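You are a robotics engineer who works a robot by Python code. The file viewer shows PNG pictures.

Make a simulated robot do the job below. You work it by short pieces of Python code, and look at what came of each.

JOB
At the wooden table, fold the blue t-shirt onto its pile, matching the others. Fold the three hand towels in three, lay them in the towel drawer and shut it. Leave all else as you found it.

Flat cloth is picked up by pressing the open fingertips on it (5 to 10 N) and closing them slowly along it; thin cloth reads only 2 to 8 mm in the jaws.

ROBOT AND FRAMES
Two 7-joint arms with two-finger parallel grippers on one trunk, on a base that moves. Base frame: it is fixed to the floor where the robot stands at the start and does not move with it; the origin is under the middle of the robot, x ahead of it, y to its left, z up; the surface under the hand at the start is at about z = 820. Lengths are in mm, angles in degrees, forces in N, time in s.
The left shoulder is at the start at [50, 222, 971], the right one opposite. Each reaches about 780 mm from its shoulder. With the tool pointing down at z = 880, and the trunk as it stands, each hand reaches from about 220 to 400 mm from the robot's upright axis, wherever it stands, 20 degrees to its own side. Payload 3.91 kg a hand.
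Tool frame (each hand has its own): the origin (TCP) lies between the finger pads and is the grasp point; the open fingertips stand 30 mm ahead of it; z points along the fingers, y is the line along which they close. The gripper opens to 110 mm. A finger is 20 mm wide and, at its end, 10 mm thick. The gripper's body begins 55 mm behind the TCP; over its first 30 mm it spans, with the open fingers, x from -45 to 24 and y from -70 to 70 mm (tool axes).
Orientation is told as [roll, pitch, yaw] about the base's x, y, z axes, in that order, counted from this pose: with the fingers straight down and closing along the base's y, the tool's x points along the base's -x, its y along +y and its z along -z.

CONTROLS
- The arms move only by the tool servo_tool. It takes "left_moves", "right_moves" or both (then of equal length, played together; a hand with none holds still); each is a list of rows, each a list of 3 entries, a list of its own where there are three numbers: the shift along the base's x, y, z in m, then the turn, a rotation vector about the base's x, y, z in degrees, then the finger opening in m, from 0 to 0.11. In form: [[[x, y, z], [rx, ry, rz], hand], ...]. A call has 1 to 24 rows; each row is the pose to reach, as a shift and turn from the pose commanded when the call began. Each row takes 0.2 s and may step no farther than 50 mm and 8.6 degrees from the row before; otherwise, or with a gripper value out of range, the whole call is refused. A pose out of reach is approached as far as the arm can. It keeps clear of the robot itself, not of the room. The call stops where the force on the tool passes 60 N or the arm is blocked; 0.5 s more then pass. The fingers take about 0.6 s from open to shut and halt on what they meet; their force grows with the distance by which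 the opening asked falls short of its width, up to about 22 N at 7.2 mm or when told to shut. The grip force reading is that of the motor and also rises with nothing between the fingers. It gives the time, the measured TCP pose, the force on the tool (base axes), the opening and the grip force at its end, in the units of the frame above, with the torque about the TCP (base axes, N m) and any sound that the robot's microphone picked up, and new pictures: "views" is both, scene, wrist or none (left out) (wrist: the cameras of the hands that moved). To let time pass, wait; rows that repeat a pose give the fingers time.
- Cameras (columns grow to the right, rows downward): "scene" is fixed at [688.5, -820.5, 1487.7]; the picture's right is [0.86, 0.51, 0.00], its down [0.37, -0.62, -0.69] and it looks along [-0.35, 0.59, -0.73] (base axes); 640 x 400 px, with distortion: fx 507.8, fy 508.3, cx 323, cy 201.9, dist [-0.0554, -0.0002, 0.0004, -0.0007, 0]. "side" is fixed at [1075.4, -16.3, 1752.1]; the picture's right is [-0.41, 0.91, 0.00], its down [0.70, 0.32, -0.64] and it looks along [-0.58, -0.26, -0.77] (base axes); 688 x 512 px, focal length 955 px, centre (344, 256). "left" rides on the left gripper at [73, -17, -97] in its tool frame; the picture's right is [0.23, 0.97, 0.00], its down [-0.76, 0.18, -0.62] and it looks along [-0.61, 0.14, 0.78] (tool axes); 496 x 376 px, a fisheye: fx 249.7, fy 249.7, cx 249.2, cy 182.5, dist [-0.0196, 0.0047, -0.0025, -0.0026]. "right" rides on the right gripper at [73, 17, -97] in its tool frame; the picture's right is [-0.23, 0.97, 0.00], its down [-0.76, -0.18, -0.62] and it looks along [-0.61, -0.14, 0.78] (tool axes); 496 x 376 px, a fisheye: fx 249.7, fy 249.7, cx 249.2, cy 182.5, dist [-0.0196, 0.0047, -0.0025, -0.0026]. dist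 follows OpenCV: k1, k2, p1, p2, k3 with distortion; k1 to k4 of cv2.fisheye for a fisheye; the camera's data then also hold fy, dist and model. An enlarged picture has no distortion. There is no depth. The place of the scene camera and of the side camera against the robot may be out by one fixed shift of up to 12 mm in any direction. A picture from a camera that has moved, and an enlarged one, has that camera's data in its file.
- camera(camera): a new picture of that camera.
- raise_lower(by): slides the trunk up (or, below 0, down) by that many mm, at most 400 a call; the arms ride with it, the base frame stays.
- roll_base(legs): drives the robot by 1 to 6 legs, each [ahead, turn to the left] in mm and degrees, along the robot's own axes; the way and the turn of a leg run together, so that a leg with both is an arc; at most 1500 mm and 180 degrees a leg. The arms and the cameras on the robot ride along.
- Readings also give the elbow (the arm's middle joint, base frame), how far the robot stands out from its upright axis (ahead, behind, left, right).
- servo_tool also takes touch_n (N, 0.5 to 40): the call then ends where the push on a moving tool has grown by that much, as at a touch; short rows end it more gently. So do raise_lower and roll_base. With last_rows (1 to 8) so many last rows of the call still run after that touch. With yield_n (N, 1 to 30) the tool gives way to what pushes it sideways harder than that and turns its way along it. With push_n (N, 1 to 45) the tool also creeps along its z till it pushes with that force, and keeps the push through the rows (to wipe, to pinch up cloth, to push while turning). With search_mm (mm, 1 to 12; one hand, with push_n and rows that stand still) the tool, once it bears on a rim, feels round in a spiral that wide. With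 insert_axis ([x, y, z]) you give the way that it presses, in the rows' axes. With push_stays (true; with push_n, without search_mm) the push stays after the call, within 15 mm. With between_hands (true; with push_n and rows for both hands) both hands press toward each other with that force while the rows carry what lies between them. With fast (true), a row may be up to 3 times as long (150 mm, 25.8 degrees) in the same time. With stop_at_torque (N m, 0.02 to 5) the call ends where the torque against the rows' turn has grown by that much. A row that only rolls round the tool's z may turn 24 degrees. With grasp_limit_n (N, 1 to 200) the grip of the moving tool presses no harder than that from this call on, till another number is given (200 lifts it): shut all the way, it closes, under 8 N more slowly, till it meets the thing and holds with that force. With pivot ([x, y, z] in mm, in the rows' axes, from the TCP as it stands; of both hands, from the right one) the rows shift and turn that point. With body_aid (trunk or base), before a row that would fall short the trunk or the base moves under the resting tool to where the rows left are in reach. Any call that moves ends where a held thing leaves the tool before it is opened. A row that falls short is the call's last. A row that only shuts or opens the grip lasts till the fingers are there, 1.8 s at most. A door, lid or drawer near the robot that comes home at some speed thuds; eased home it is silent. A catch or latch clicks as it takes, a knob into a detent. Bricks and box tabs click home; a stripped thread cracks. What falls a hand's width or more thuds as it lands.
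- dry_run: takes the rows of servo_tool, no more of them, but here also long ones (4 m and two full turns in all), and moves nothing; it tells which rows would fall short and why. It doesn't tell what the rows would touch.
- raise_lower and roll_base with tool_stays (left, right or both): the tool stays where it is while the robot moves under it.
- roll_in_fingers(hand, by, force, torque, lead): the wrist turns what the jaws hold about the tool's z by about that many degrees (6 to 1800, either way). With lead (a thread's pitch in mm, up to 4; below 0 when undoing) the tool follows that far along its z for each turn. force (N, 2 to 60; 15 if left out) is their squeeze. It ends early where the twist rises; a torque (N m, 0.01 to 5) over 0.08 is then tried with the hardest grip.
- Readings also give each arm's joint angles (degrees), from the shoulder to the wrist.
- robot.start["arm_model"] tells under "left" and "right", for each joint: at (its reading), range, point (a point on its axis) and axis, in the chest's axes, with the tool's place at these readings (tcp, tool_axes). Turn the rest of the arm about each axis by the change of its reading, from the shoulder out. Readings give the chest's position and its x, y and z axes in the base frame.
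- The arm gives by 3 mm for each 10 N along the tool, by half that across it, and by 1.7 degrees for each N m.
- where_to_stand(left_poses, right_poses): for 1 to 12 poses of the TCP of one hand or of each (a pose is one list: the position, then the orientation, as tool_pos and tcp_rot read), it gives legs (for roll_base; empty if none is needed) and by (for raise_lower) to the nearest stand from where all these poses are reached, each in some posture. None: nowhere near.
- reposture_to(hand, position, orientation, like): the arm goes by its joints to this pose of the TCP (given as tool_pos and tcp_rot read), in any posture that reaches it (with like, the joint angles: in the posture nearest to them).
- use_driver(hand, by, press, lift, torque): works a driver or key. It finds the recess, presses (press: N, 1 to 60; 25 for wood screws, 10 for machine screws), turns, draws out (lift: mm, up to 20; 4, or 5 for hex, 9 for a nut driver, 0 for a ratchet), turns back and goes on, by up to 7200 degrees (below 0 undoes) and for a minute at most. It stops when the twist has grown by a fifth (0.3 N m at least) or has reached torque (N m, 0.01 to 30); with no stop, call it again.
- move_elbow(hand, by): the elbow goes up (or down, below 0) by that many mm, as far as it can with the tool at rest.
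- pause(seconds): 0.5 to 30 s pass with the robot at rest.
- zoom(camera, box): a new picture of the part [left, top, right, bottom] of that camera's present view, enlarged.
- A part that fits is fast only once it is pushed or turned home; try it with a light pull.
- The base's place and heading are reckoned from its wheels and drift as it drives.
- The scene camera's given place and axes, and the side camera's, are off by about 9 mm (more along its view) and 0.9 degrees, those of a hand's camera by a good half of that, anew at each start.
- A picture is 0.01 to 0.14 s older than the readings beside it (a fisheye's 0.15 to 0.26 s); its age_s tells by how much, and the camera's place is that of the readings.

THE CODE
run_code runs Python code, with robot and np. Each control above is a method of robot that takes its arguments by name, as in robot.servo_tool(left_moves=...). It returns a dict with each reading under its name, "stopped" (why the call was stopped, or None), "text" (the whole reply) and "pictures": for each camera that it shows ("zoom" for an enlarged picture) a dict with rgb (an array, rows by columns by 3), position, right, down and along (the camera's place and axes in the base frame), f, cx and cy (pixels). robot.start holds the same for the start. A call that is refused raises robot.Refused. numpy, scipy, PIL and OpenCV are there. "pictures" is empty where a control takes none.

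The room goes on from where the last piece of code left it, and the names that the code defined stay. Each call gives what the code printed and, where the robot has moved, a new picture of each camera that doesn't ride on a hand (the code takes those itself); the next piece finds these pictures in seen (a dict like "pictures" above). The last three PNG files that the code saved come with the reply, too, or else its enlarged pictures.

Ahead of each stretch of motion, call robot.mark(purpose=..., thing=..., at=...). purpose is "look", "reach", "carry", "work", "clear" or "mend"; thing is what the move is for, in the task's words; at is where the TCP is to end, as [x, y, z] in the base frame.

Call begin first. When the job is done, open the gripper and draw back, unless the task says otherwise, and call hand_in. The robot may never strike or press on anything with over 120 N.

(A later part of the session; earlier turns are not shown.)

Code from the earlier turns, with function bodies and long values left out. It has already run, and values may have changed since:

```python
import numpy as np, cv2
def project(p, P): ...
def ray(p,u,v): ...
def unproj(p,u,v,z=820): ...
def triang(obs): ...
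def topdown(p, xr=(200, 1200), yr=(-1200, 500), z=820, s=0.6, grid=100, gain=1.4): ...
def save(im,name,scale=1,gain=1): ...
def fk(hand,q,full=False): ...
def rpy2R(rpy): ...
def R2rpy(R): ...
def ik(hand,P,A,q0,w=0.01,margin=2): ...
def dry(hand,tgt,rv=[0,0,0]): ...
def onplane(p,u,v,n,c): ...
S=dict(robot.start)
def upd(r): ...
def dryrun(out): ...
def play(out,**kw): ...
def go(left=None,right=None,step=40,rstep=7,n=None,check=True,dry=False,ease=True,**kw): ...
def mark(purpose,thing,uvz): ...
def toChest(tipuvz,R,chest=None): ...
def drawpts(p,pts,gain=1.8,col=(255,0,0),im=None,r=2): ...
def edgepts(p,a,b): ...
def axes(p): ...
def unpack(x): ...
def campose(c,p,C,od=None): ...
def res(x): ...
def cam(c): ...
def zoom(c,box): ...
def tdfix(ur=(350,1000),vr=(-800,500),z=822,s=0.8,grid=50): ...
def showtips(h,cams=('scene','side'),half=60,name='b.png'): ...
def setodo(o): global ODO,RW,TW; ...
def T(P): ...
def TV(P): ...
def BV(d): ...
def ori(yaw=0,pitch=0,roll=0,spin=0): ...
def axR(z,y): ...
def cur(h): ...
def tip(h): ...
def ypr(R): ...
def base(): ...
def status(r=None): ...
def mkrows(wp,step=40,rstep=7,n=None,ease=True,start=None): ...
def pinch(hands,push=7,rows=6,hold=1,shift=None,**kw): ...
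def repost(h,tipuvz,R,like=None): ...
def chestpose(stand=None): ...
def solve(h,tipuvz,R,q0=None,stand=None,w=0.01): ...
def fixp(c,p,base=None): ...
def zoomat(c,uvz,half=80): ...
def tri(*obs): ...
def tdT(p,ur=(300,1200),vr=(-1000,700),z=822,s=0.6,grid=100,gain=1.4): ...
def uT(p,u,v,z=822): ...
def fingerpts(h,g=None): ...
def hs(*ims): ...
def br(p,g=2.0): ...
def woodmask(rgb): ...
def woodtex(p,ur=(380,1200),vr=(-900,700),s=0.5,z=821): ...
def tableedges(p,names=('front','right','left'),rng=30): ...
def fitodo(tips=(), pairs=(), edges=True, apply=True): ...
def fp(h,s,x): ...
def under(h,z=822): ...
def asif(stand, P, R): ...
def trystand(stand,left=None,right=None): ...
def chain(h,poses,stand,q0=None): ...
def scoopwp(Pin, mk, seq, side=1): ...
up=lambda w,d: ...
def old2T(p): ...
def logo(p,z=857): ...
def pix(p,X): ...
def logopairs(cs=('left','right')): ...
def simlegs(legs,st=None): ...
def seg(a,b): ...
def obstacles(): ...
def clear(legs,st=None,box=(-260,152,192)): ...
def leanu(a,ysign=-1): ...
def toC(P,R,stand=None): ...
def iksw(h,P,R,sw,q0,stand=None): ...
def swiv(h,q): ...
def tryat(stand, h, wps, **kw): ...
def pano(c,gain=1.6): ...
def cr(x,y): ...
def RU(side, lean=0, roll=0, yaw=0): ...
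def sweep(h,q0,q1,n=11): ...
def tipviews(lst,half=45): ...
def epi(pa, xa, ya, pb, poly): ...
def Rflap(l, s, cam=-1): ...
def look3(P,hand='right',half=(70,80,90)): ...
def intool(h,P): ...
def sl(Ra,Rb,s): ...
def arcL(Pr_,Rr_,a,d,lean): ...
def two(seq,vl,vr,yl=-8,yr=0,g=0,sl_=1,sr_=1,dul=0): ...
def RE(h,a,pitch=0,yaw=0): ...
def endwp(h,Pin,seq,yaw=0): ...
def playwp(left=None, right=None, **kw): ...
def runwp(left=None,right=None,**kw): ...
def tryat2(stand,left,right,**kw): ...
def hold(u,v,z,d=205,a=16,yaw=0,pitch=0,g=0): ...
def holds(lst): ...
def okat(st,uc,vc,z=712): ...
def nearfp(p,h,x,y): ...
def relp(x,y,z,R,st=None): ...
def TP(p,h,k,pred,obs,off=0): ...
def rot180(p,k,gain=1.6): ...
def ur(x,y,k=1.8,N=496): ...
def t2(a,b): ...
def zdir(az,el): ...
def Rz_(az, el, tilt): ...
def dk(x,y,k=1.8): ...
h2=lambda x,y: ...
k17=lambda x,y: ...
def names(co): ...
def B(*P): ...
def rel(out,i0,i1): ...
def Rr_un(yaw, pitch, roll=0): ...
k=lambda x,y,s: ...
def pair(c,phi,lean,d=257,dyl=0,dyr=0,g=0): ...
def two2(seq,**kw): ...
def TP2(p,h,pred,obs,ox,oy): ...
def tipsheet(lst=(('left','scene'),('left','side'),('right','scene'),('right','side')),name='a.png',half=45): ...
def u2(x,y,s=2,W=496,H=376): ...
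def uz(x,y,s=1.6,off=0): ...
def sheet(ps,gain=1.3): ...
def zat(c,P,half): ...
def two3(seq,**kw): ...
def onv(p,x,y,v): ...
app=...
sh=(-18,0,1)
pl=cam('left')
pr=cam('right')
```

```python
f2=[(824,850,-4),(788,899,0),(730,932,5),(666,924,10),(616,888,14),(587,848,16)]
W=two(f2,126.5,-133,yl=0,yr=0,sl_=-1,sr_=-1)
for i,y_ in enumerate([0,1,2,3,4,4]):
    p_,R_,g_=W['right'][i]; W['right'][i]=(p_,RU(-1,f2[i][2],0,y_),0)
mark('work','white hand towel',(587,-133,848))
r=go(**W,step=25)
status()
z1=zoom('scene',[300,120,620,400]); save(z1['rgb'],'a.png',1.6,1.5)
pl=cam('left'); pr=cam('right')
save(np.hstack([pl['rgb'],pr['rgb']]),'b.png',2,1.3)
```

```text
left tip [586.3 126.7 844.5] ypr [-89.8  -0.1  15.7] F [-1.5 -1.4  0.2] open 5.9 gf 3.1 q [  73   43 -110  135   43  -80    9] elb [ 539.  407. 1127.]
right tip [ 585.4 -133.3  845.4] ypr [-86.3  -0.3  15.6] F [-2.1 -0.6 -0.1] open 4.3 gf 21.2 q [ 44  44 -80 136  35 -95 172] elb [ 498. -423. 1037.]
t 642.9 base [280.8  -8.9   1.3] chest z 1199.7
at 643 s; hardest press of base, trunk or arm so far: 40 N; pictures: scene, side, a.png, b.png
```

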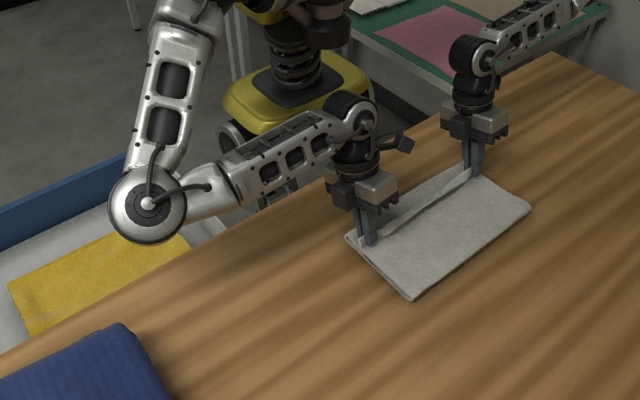

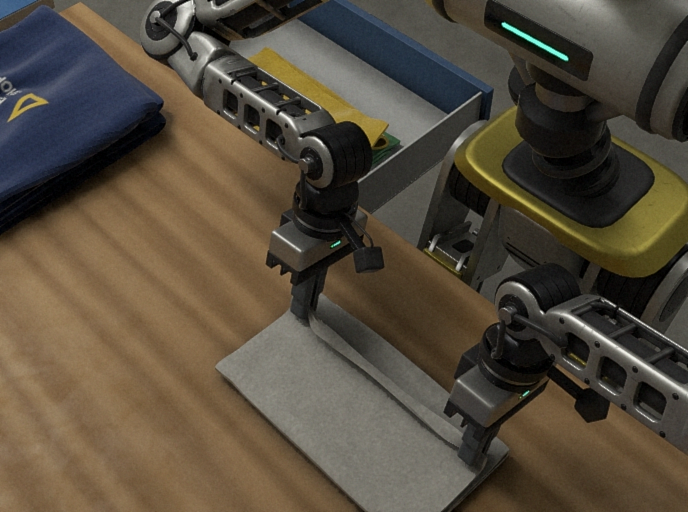

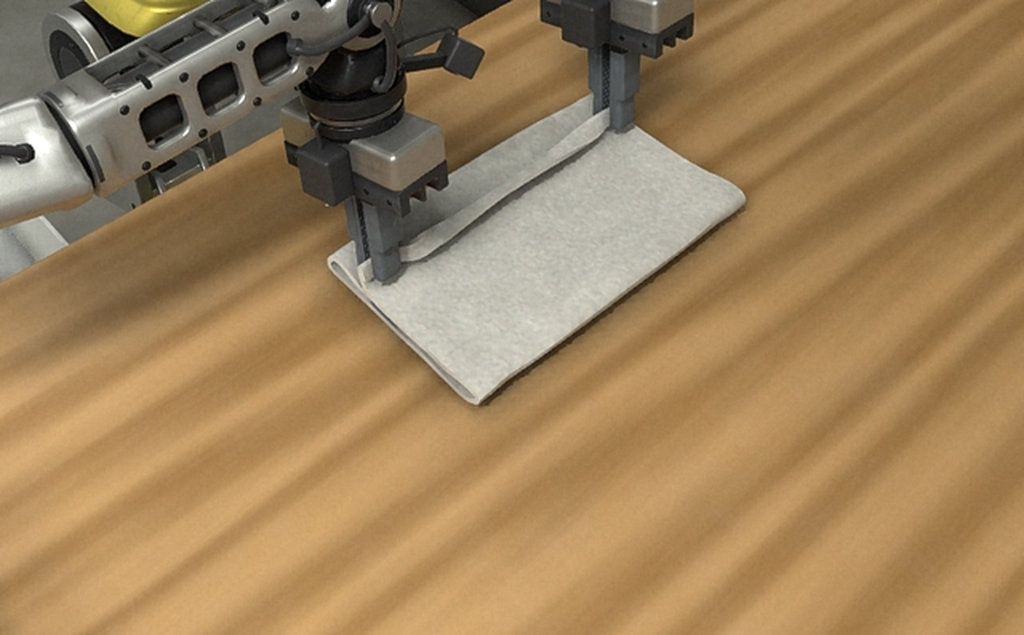

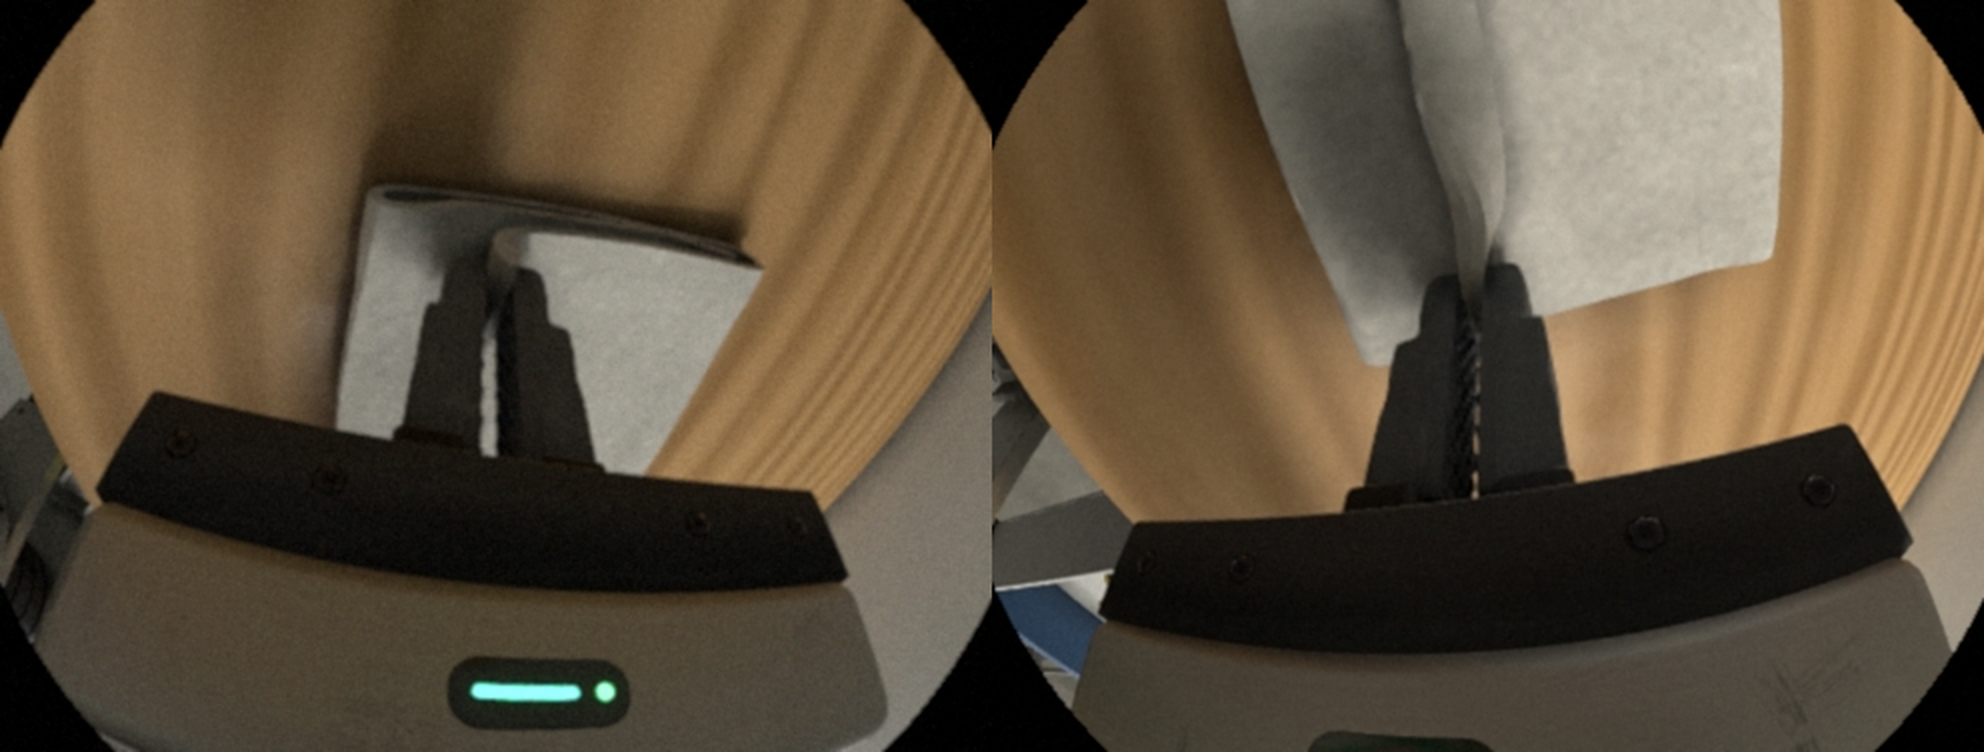

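```python
rl=[(581,846,16,18),(572,848,15,34),(564,855,13,36),(555,867,10,38),(553,884,7,42)]
Lw=[((u,126.5,z),RU(-1,l,0,0),g) for u,z,l,g in rl]
Rw=[((u,-133,z),RU(-1,l,0,y_),g) for (u,z,l,g),y_ in zip(rl,[6,8,10,12,14])]
q=None
for w in Rw:
    o=solve('right',w[0],w[1],q0=q); q=o[0]; print(o)
mark('clear','white hand towel',(553,-133,884))
r=runwp(left=Lw,right=Rw)
status()
z1=zoom('scene',[300,120,620,400]); save(z1['rgb'],'a.png',1.6,1.5)
pl=cam('left'); pr=cam('right')
save(np.hstack([pl['rgb'],pr['rgb']]),'b.png',2,1.3)
```

```text
(array([ 42.3,  45. , -79.3, 137. ,  34. , -94.2, 170. ]), np.float64(0.0), np.float64(0.0), array([ 493.1, -425.9, 1036.4]))
(array([ 42.4,  45.5, -79.6, 138.3,  35. , -94.4, 168.9]), np.float64(0.0), np.float64(0.0), array([ 492.2, -427.7, 1037.7]))
(array([ 43.4,  45.6, -78.9, 139.5,  38.6, -95.5, 167.5]), np.float64(0.0), np.float64(0.0), array([ 494.8, -428.1, 1040.8]))
(array([ 45.1,  45.2, -77.3, 140.6,  44.6, -97.8, 166.3]), np.float64(0.0), np.float64(0.0), array([ 500.7, -426.5, 1044.9]))
(array([  47.8,   44.3,  -74.5,  140.7,   52.2, -100.4,  164.8]), np.float64(0.0), np.float64(0.0), array([ 510.4, -423.2, 1051.6]))
left tip [552.5 127.  883.9] ypr [-90.1   0.1   7.3] F [-0.6 -1.  -0.3] open 41.7 gf 0.1 q [  79   44 -105  140   60  -83    8] elb [ 542.  410. 1150.]
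right tip [ 552.2 -133.3  883.4] ypr [-75.7   0.1   7.2] F [-1.5  1.4  0.6] open 42.5 gf 0.1 q [  46   44  -73  141   52 -101  164] elb [ 507. -424. 1047.]
t 644.4 base [280.8  -8.9   1.3] chest z 1199.7
at 644 s; hardest press of base, trunk or arm so far: 40 N; pictures: scene, side, a.png, b.png
```

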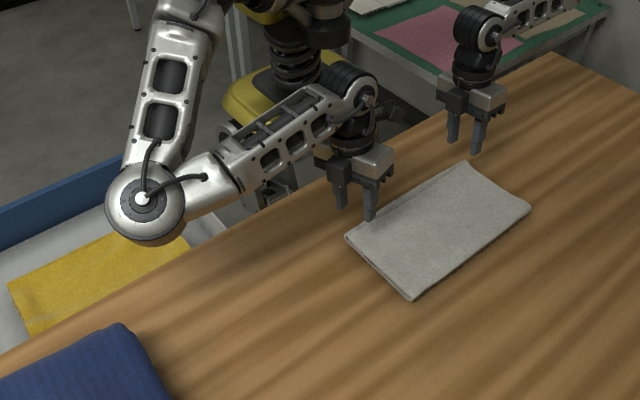

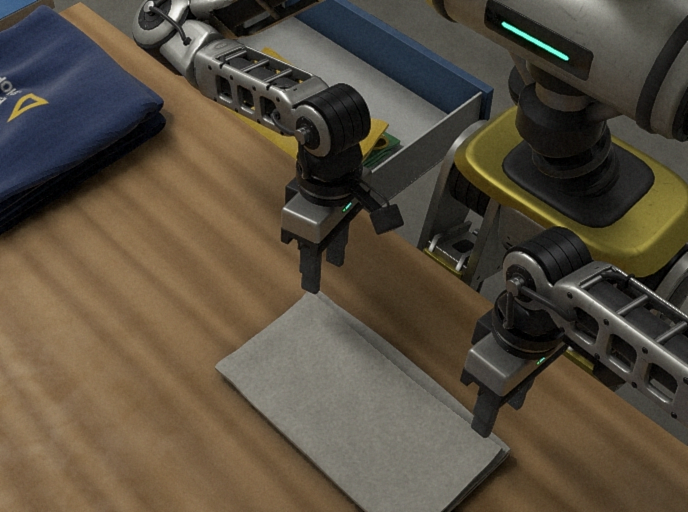

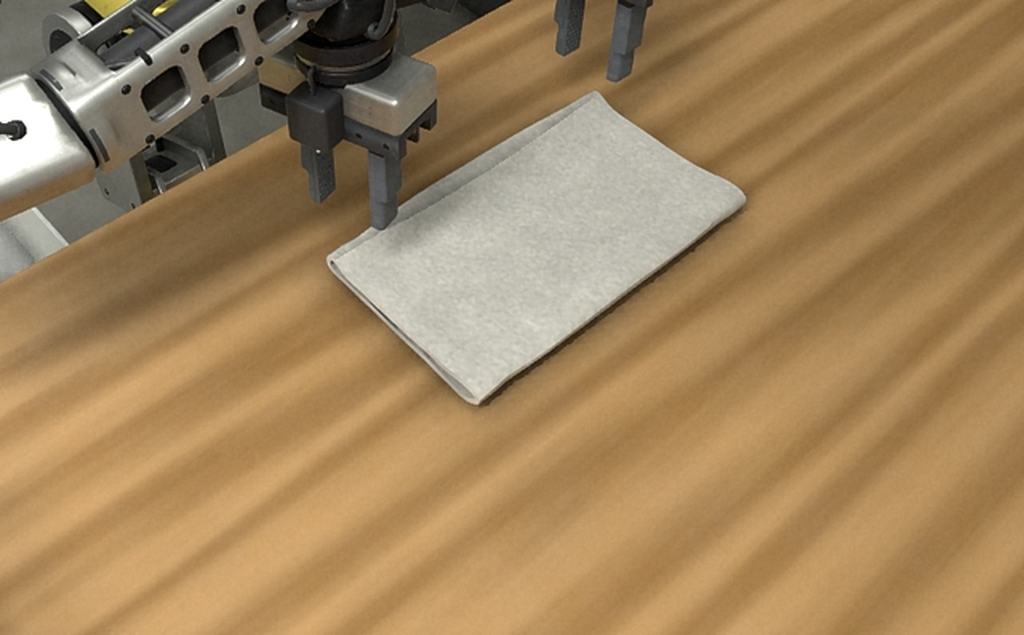

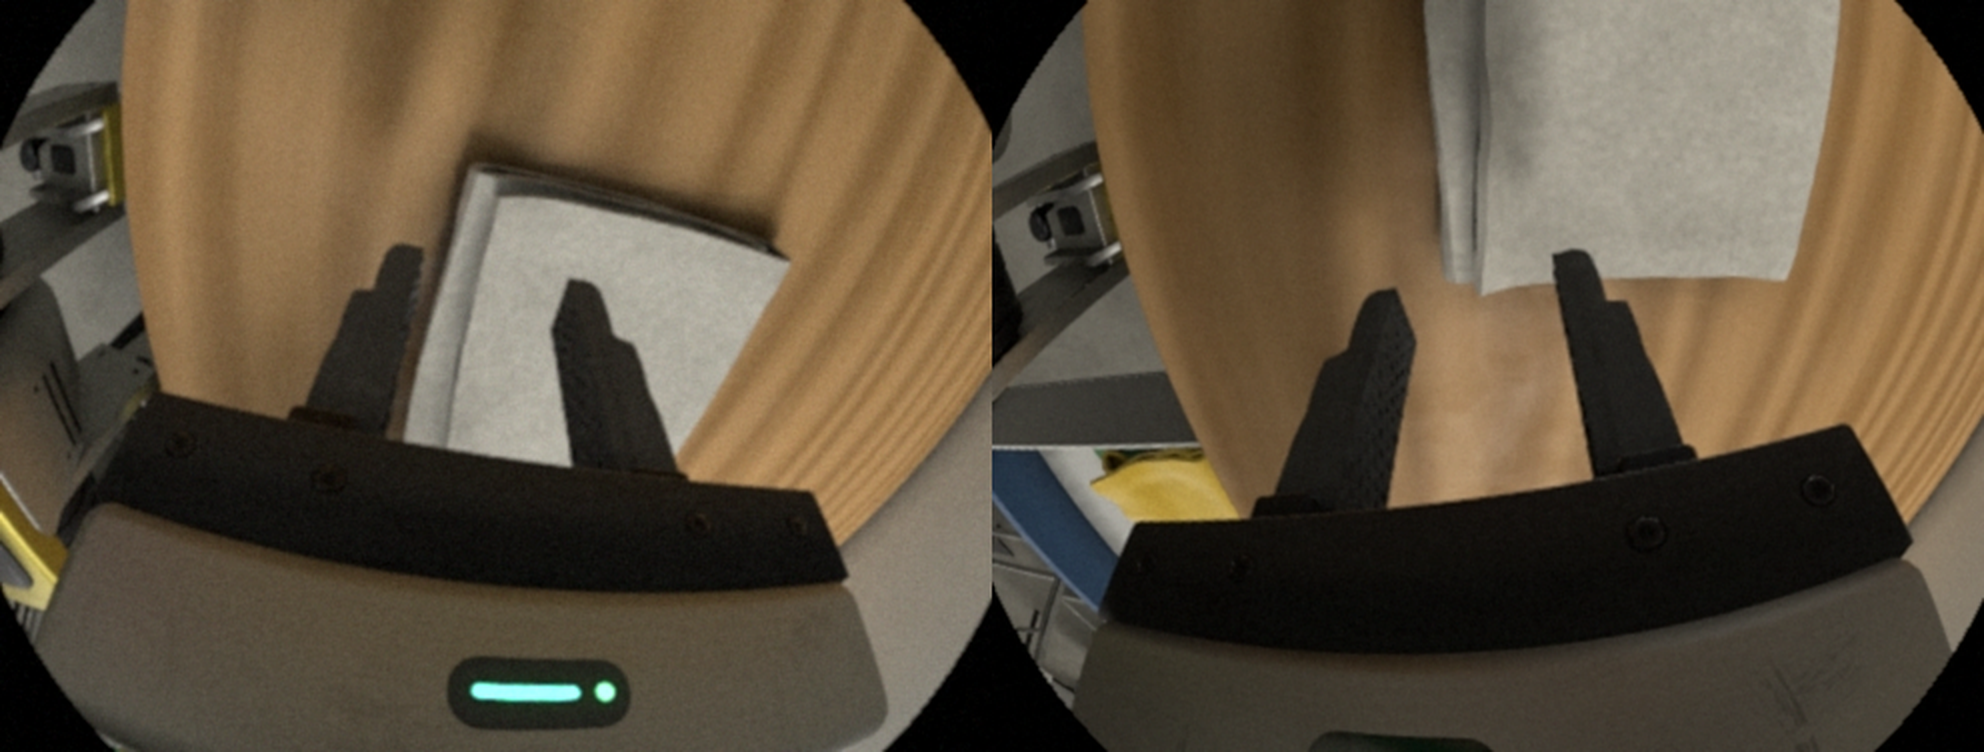

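```python
print('L base',uT(pl,*h2(473,166),828),uT(pl,*h2(779,254),826),'top',uT(pl,*h2(499,197),835),uT(pl,*h2(790,262),835))
print('R',uT(pr,*h2(1447-992,281),830),uT(pr,*h2(1482-992,295),835),uT(pr,*h2(1787-992,279),834))
sd=cam('side')
print('side',uT(sd,315,291,830),uT(sd,216,368,830),uT(sd,509,452,828))
print('scene',uT(z1,327/1.6,261/1.6,830),uT(z1,476/1.6,403/1.6,828),uT(z1,746/1.6,199/1.6,830),uT(z1,594/1.6,91/1.6,832))
```

```text
L base [547.5 149.  828. ] [707.4 143.7 826. ] top [558.7 140.6 835. ] [708.2 144.4 835. ]
R [ 544.2 -154.8  830. ] [ 557.4 -159.2  835. ] [ 704.3 -154.   834. ]
side [ 544.8 -151.3  830. ] [ 700.3 -150.6  830. ] [544.7 149.4 828. ]
scene [ 544.  -148.7  830. ] [ 700.1 -148.4  828. ] [699.8 154.8 830. ] [541.5 156.5 832. ]
at 644 s; hardest press of base, trunk or arm so far: 40 N; pictures: none, as the robot has not moved
```

```python
PinL=np.array([624,99,830.]); PinR=np.array([624,-110,830.])
aL=endwp('left',PinL,[(53,10,53)])[0]; aR=endwp('right',PinR,[(53,10,53)])[0]
cL=cur('left')[1]; cR=cur('right')[1]
WL=[((592,130,890),sl(cL,aL[1],0.5),48),(aL[0]+[0,0,48],sl(cL,aL[1],0.93),53),(aL[0]+[0,0,25],aL[1],53)]
WR=[((592,-137,890),sl(cR,aR[1],0.5),48),(aR[0]+[0,0,48],sl(cR,aR[1],0.93),53),(aR[0]+[0,0,25],aR[1],53)]
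for h,Wp in (('left',WL),('right',WR)):
    q=None
    for w in Wp:
        o=solve(h,w[0],w[1],q0=q); q=o[0]; print(h,o)
mark('reach','white hand towel',aR[0])
r=go(left=WL,right=WR,step=30,rstep=7.5)
status()
pl=cam('left'); pr=cam('right')
save(np.hstack([pl['rgb'],pr['rgb']]),'b.png',2,1.3)
```

```text
left (array([ 76.7,  47.9, -96.4, 130. ,  71.5, -79.8,  37.4]), np.float64(0.0), np.float64(0.0), array([ 529. ,  423.6, 1148.2]))
left (array([ 71.7,  48.7, -92.1, 121.2,  74.2, -74.3,  65.8]), np.float64(0.0), np.float64(0.0), array([ 521.6,  426.2, 1132.6]))
left (array([ 68.5,  48.7, -92.9, 119.4,  71.3, -71.2,  70.9]), np.float64(0.0), np.float64(0.0), array([ 517.4,  426.1, 1121.1]))
right (array([ 52.3,  49.7, -72.2, 134.2,  61.1, -89.7, 117.9]), np.float64(0.0), np.float64(0.0), array([ 507.1, -443.7, 1077.9]))
right (array([ 55. ,  49.2, -74. , 123.6,  67.6, -83.3,  77.1]), np.float64(0.0), np.float64(0.0), array([ 514. , -441.6, 1084.4]))
right (array([ 53.3,  48.7, -76. , 121. ,  65.8, -80.3,  70.2]), np.float64(0.0), np.float64(0.0), array([ 511.4, -439.9, 1077.7]))
left tip [624.3 125.1 849.7] ypr [  0.1  -0.1 -10.3] F [-1.9 -0.3 -1.4] open 53.8 gf 0.0 q [ 67  49 -91 120  71 -72  70] elb [ 515.  427. 1116.]
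right tip [ 625.1 -135.7  850.3] ypr [-0.   0.1  9.8] F [-1.8  0.4  0.2] open 51.5 gf 0.1 q [ 56  49 -78 121  67 -79  71] elb [ 516. -439. 1083.]
t 647.7 base [280.8  -8.9   1.3] chest z 1199.0
at 648 s; hardest press of base, trunk or arm so far: 40 N; pictures: scene, side, b.png
```

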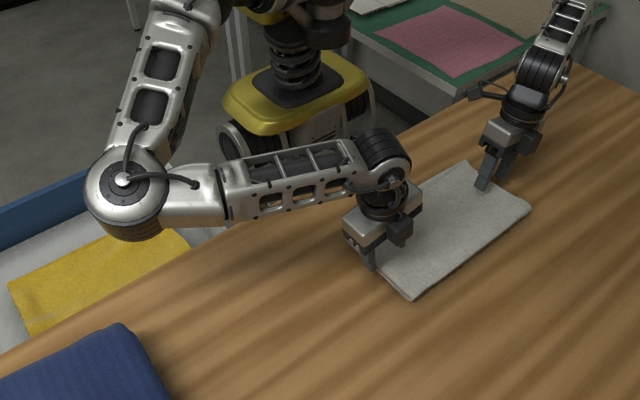

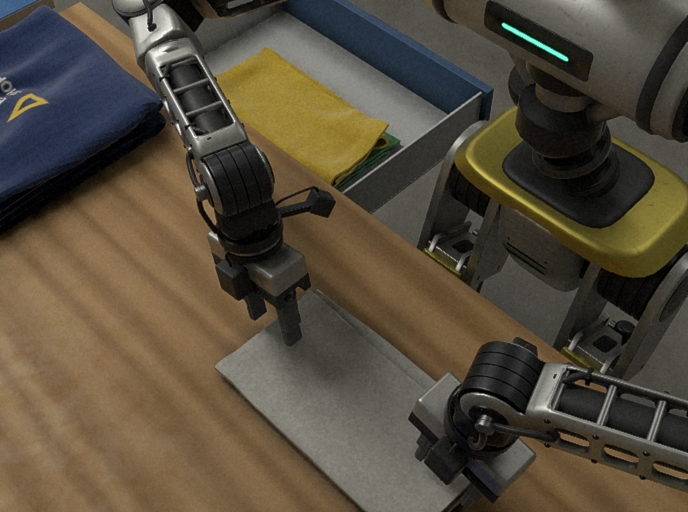

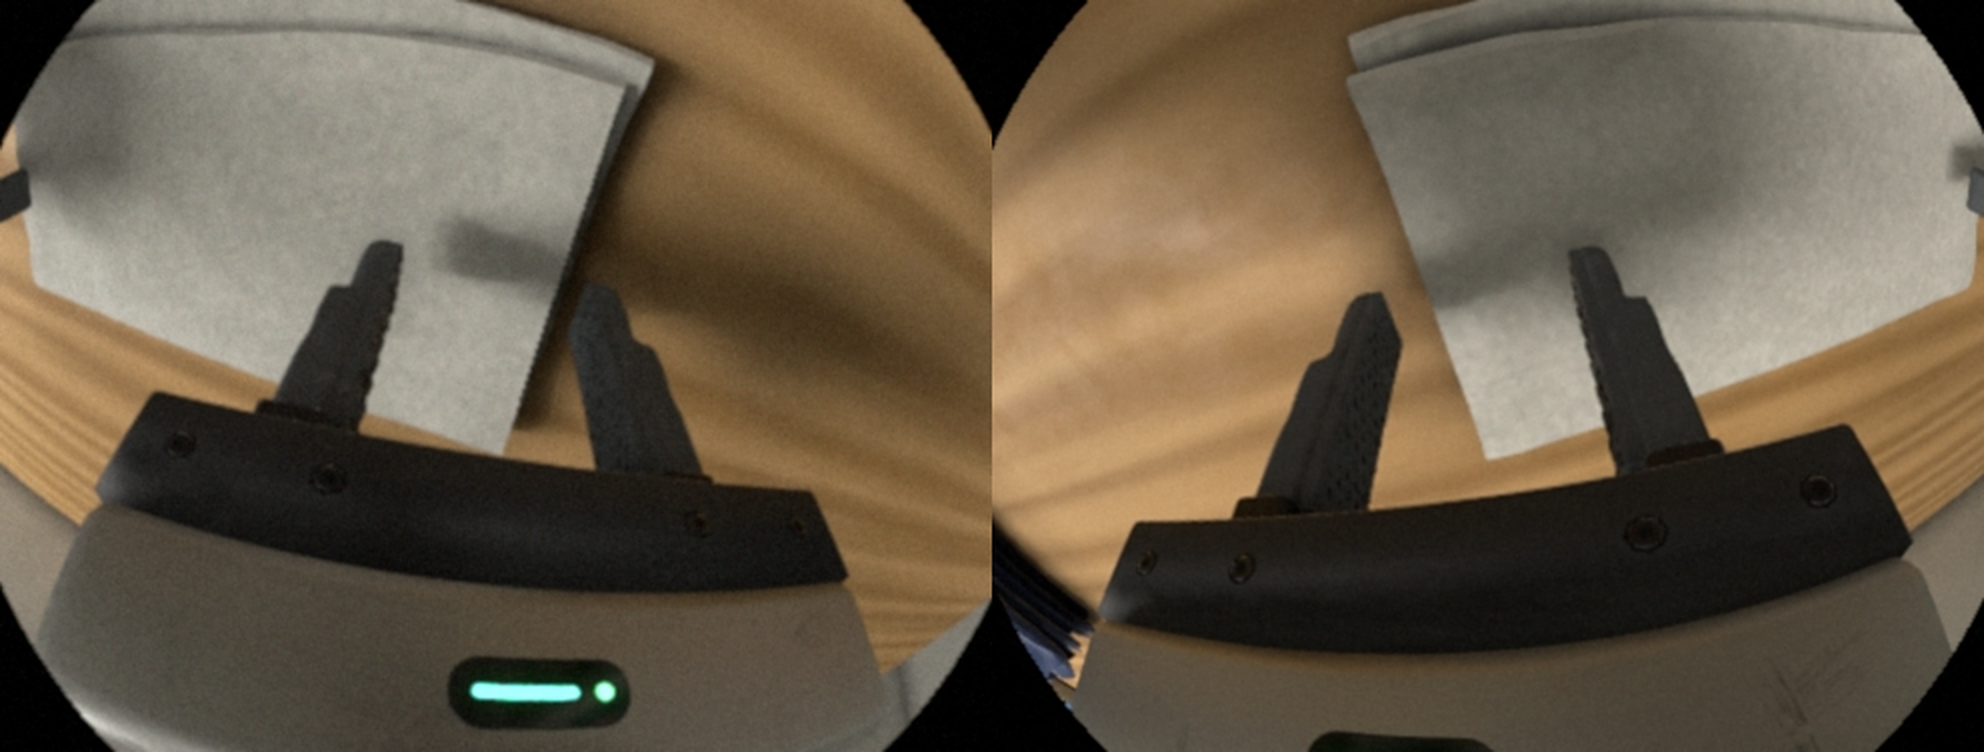

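```python
print('L top',uT(pl,*h2(568,255),832),uT(pl,*h2(545,320),832),'base',uT(pl,*h2(581,240),823),uT(pl,*h2(556,310),823))
print('R top',uT(pr,*h2(1410-992,245),832),uT(pr,*h2(1434-992,320),832))
```

```text
L top [612.7 144.  832. ] [638.6 143.8 832. ] base [609.8 147.2 823. ] [638.5 147.2 823. ]
R top [ 610.  -151.4  832. ] [ 637.5 -152.2  832. ]
at 648 s; hardest press of base, trunk or arm so far: 40 N; pictures: none, as the robot has not moved
```

```python
PinL=np.array([624,101,829.6]); PinR=np.array([624,-107.5,829.6])
aL=endwp('left',PinL,[(53,10,53)]); aR=endwp('right',PinR,[(53,10,53)])
r=go(left=aL,right=aR,step=8)
status()
```

```text
left tip [623.9 126.1 826.8] ypr [ -0.1   0.1 -10.1] F [-0.1 -0.4  1.8] open 53.8 gf 0.4 q [ 64  48 -92 117  68 -70  69] elb [ 514.  423. 1106.]
right tip [ 624.1 -134.5  826.9] ypr [-0.1 -0.3 10.2] F [-1.  -0.3  4.4] open 51.5 gf 0.0 q [ 53  48 -80 119  63 -76  70] elb [ 511. -438. 1073.]
t 649.0 base [280.8  -8.9   1.3] chest z 1199.2
at 649 s; hardest press of base, trunk or arm so far: 40 N; pictures: scene, side
```

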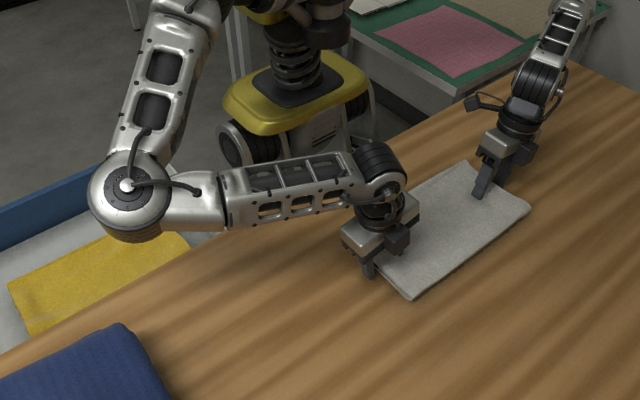

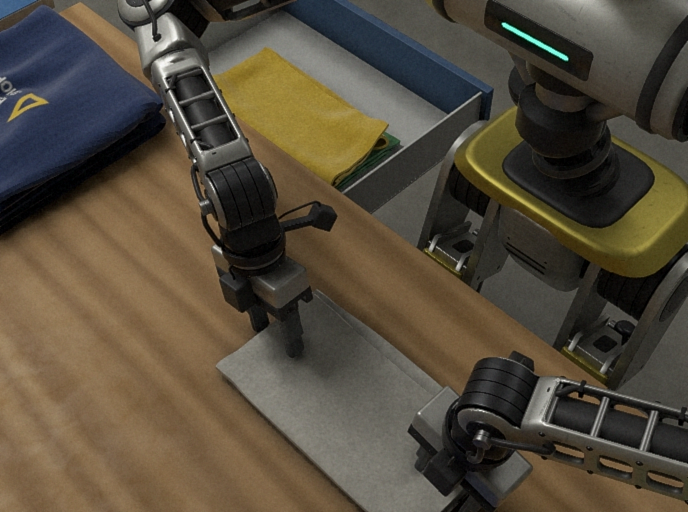

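```python
seq=[(46,11.8,46),(39,13.8,39),(32,16,32),(25,18.5,25),(19,20,16),(16,20,0),(16,20,0)]
r=runwp(left=endwp('left',PinL-[0,0,0.3],seq),right=endwp('right',PinR,seq))
status()
pl=cam('left'); pr=cam('right')
save(np.hstack([pl['rgb'],pr['rgb']]),'b.png',2,1.3)
z1=zoom('scene',[320,130,560,320]); save(z1['rgb'],'a.png',1.6,1.5)
```

```text
left tip [624.3 109.1 828. ] ypr [ -0.   -0.3 -20. ] F [-0.6  2.5  5.8] open 12.9 gf 20.2 q [ 62  51 -91 117  72 -59  64] elb [ 499.  435. 1104.]
right tip [ 624.2 -114.5  827.8] ypr [-0.   0.1 20. ] F [-1.2 -1.4  6.1] open 10.1 gf 21.9 q [ 49  50 -77 118  67 -67  65] elb [ 498. -446. 1070.]
t 650.9 base [280.8  -8.9   1.3] chest z 1200.0
at 651 s; hardest press of base, trunk or arm so far: 40 N; pictures: scene, side, b.png, a.png
```

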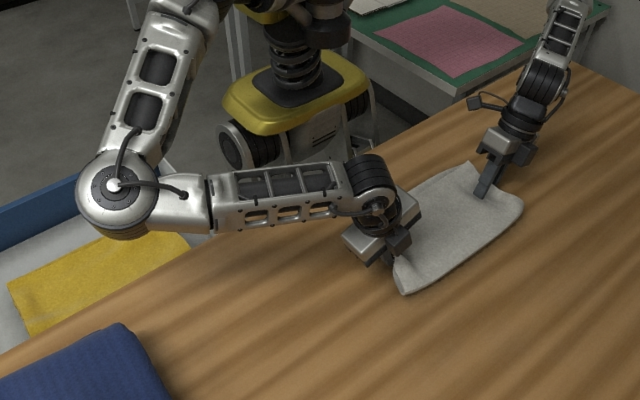

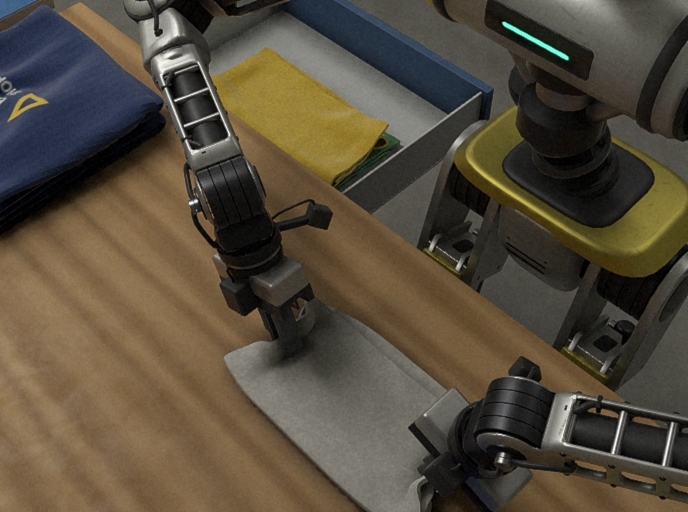

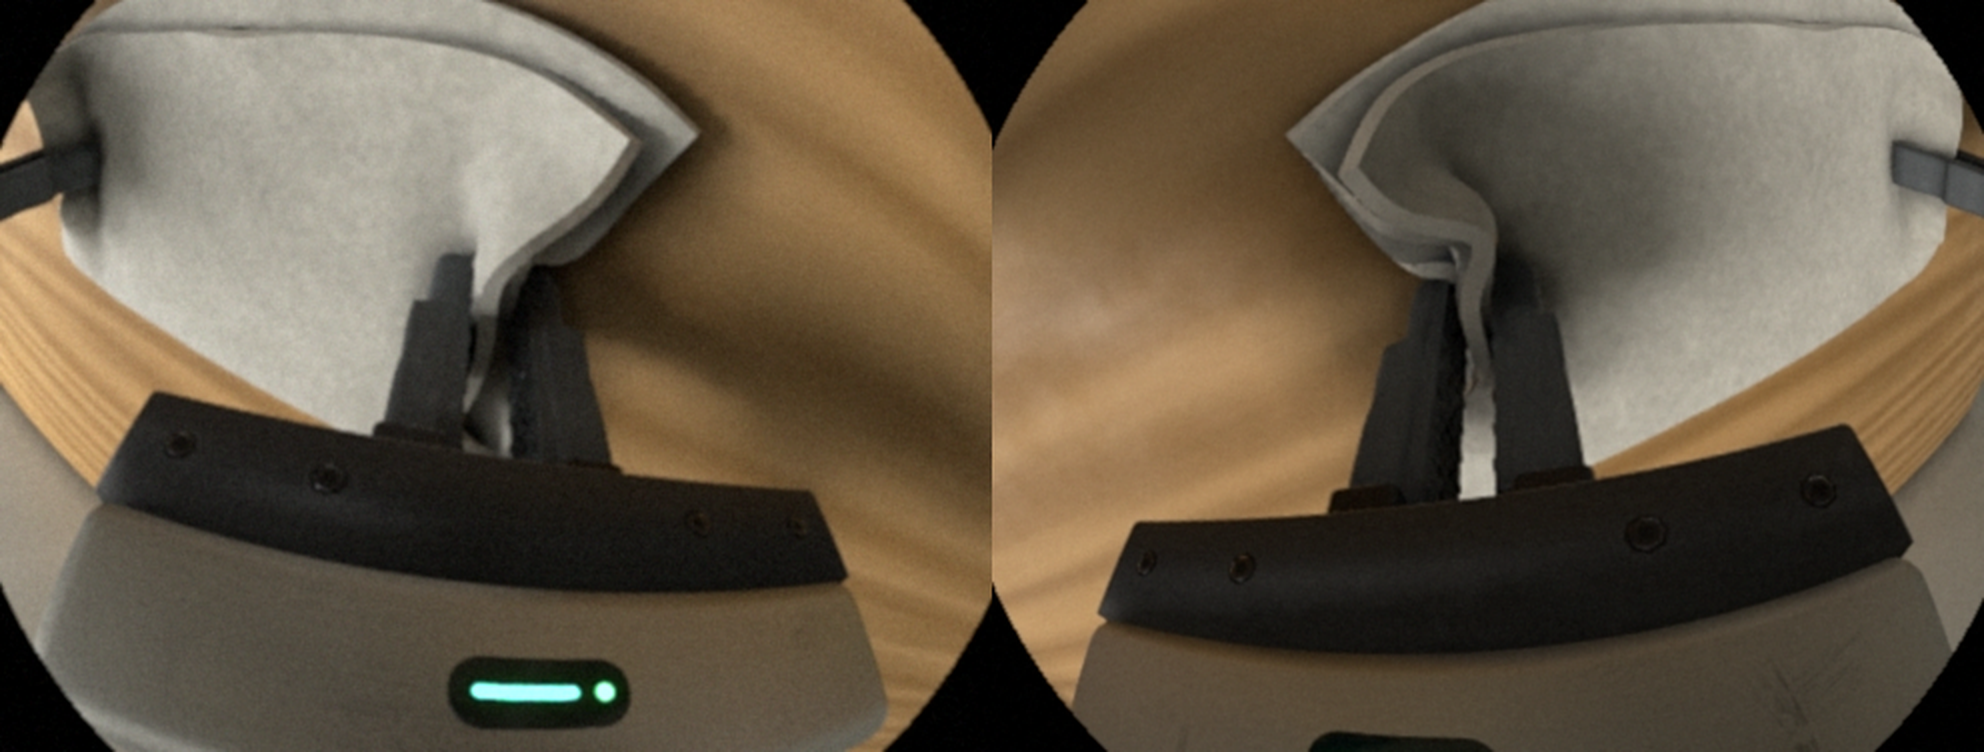

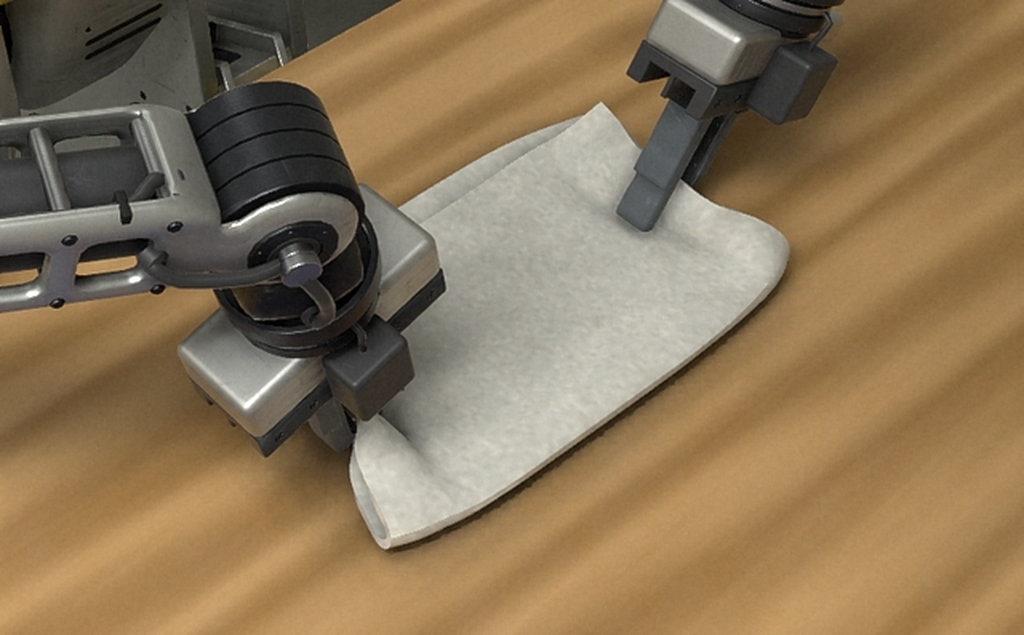

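```python
mark('carry','white hand towel',(622,-112,942))
r=go(**holds([(624,-3,870,226,19),(622,-3,942,219,18)]),step=22)
status()
z1=zoom('scene',[320,60,600,300]); save(z1['rgb'],'a.png',1.6,1.5)
pl=cam('left'); pr=cam('right')
save(np.hstack([pl['rgb'],pr['rgb']]),'b.png',1.6,1.3)
clear([[-115,-6.3],[-92,-31]])
```

```text
left tip [621.6 106.6 939.5] ypr [  0.1   0.2 -17.8] F [-2.  -0.4 -0.5] open 11.3 gf 16.5 q [ 75  53 -84 126  85 -74  70] elb [ 511.  440. 1151.]
right tip [ 621.4 -112.7  939.4] ypr [-0.  -0.2 18. ] F [-1.7  1.3  0. ] open 9.0 gf 19.5 q [ 61  51 -69 128  80 -82  73] elb [ 520. -448. 1109.]
t 652.9 base [280.8  -8.9   1.3] chest z 1200.1
end [ 80.9  26.8 -36. ] {'handle': (223, 224, 224), 'drawer': (29, 7, 17), 'rail': (30, 56, 148), 'green': (140, -5, -5), 'blue': (682, 677, 744), 'legR': (602, 597, 669)}
at 653 s; hardest press of base, trunk or arm so far: 40 N; pictures: scene, side, a.png, b.png
```

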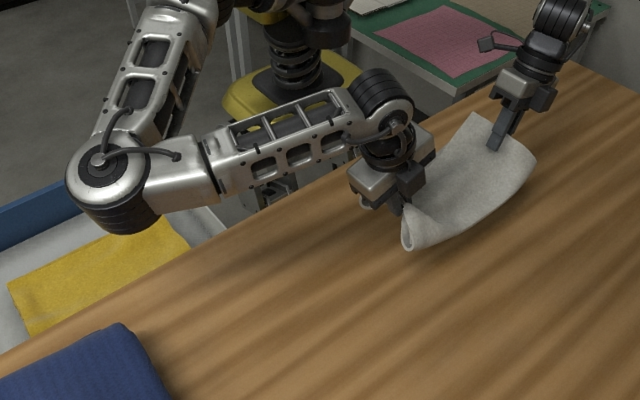

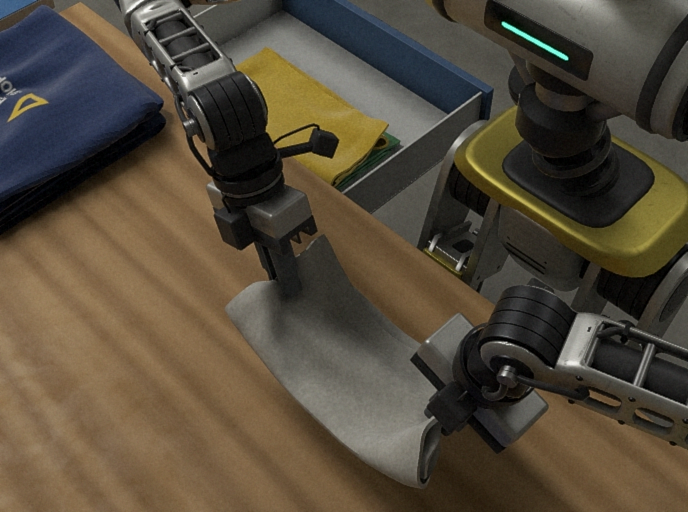

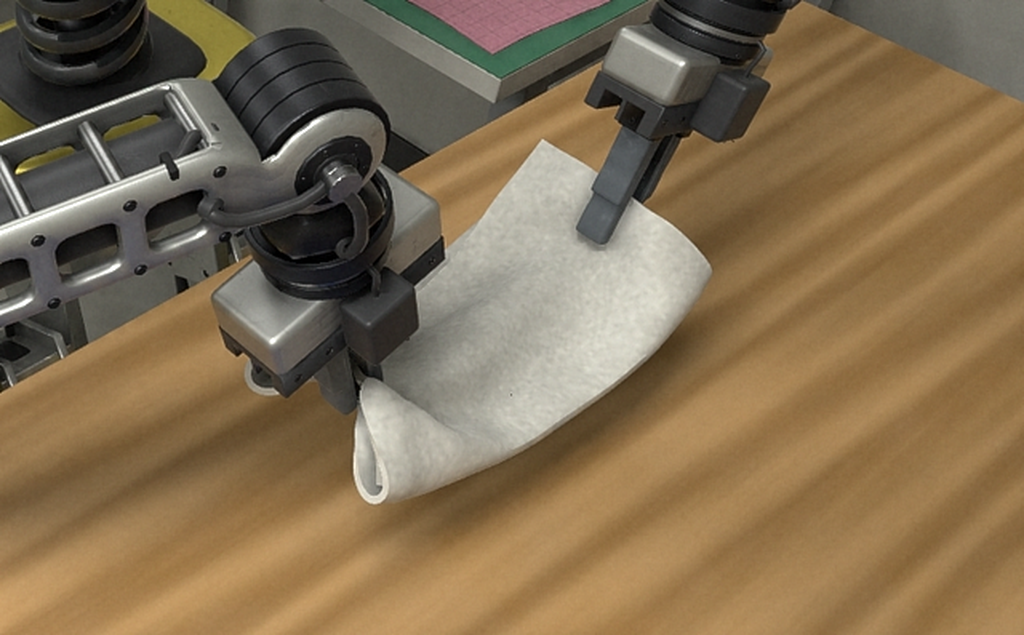

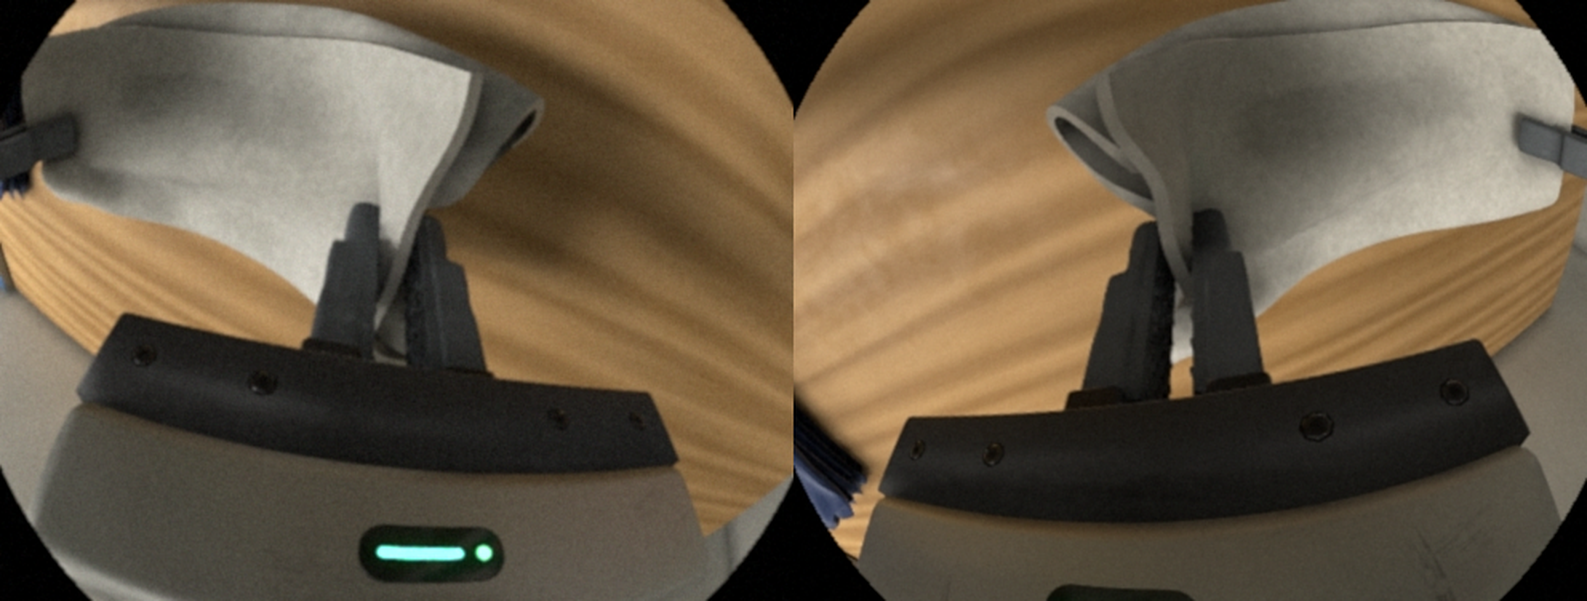

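```python
legs=[[-115,-5.0],[-91,-32.3]]
e=clear(legs)
mark('carry','white hand towel',relp(341,-104,940,np.eye(3),st=e)[0])
upd(robot.roll_base(legs=legs)); print(S['stopped'])
status()
tv=tipsheet()
```

```text
end [ 81.5  24.1 -36. ] {'handle': (223, 221, 221), 'drawer': (29, 5, 14), 'rail': (30, 56, 148), 'green': (140, -3, -3), 'blue': (682, 678, 741), 'legR': (602, 598, 666)}
None
left tip [426.4 -92.6 938.7] ypr [-37.3   0.2 -17.8] F [-2.7  0.1  0. ] open 10.5 gf 15.5 q [ 75  53 -84 126  85 -74  71] elb [ 541.  239. 1150.]
right tip [ 293.2 -266.6  939.4] ypr [-37.6   0.2  17.8] F [-1.3  1.   0.3] open 8.2 gf 17.7 q [ 61  51 -69 127  80 -82  73] elb [   9. -471. 1109.]
t 656.3 base [ 84.1  22.6 -36.2] chest z 1200.1
at 656 s; hardest press of base, trunk or arm so far: 40 N; pictures: scene, side, a.png
```

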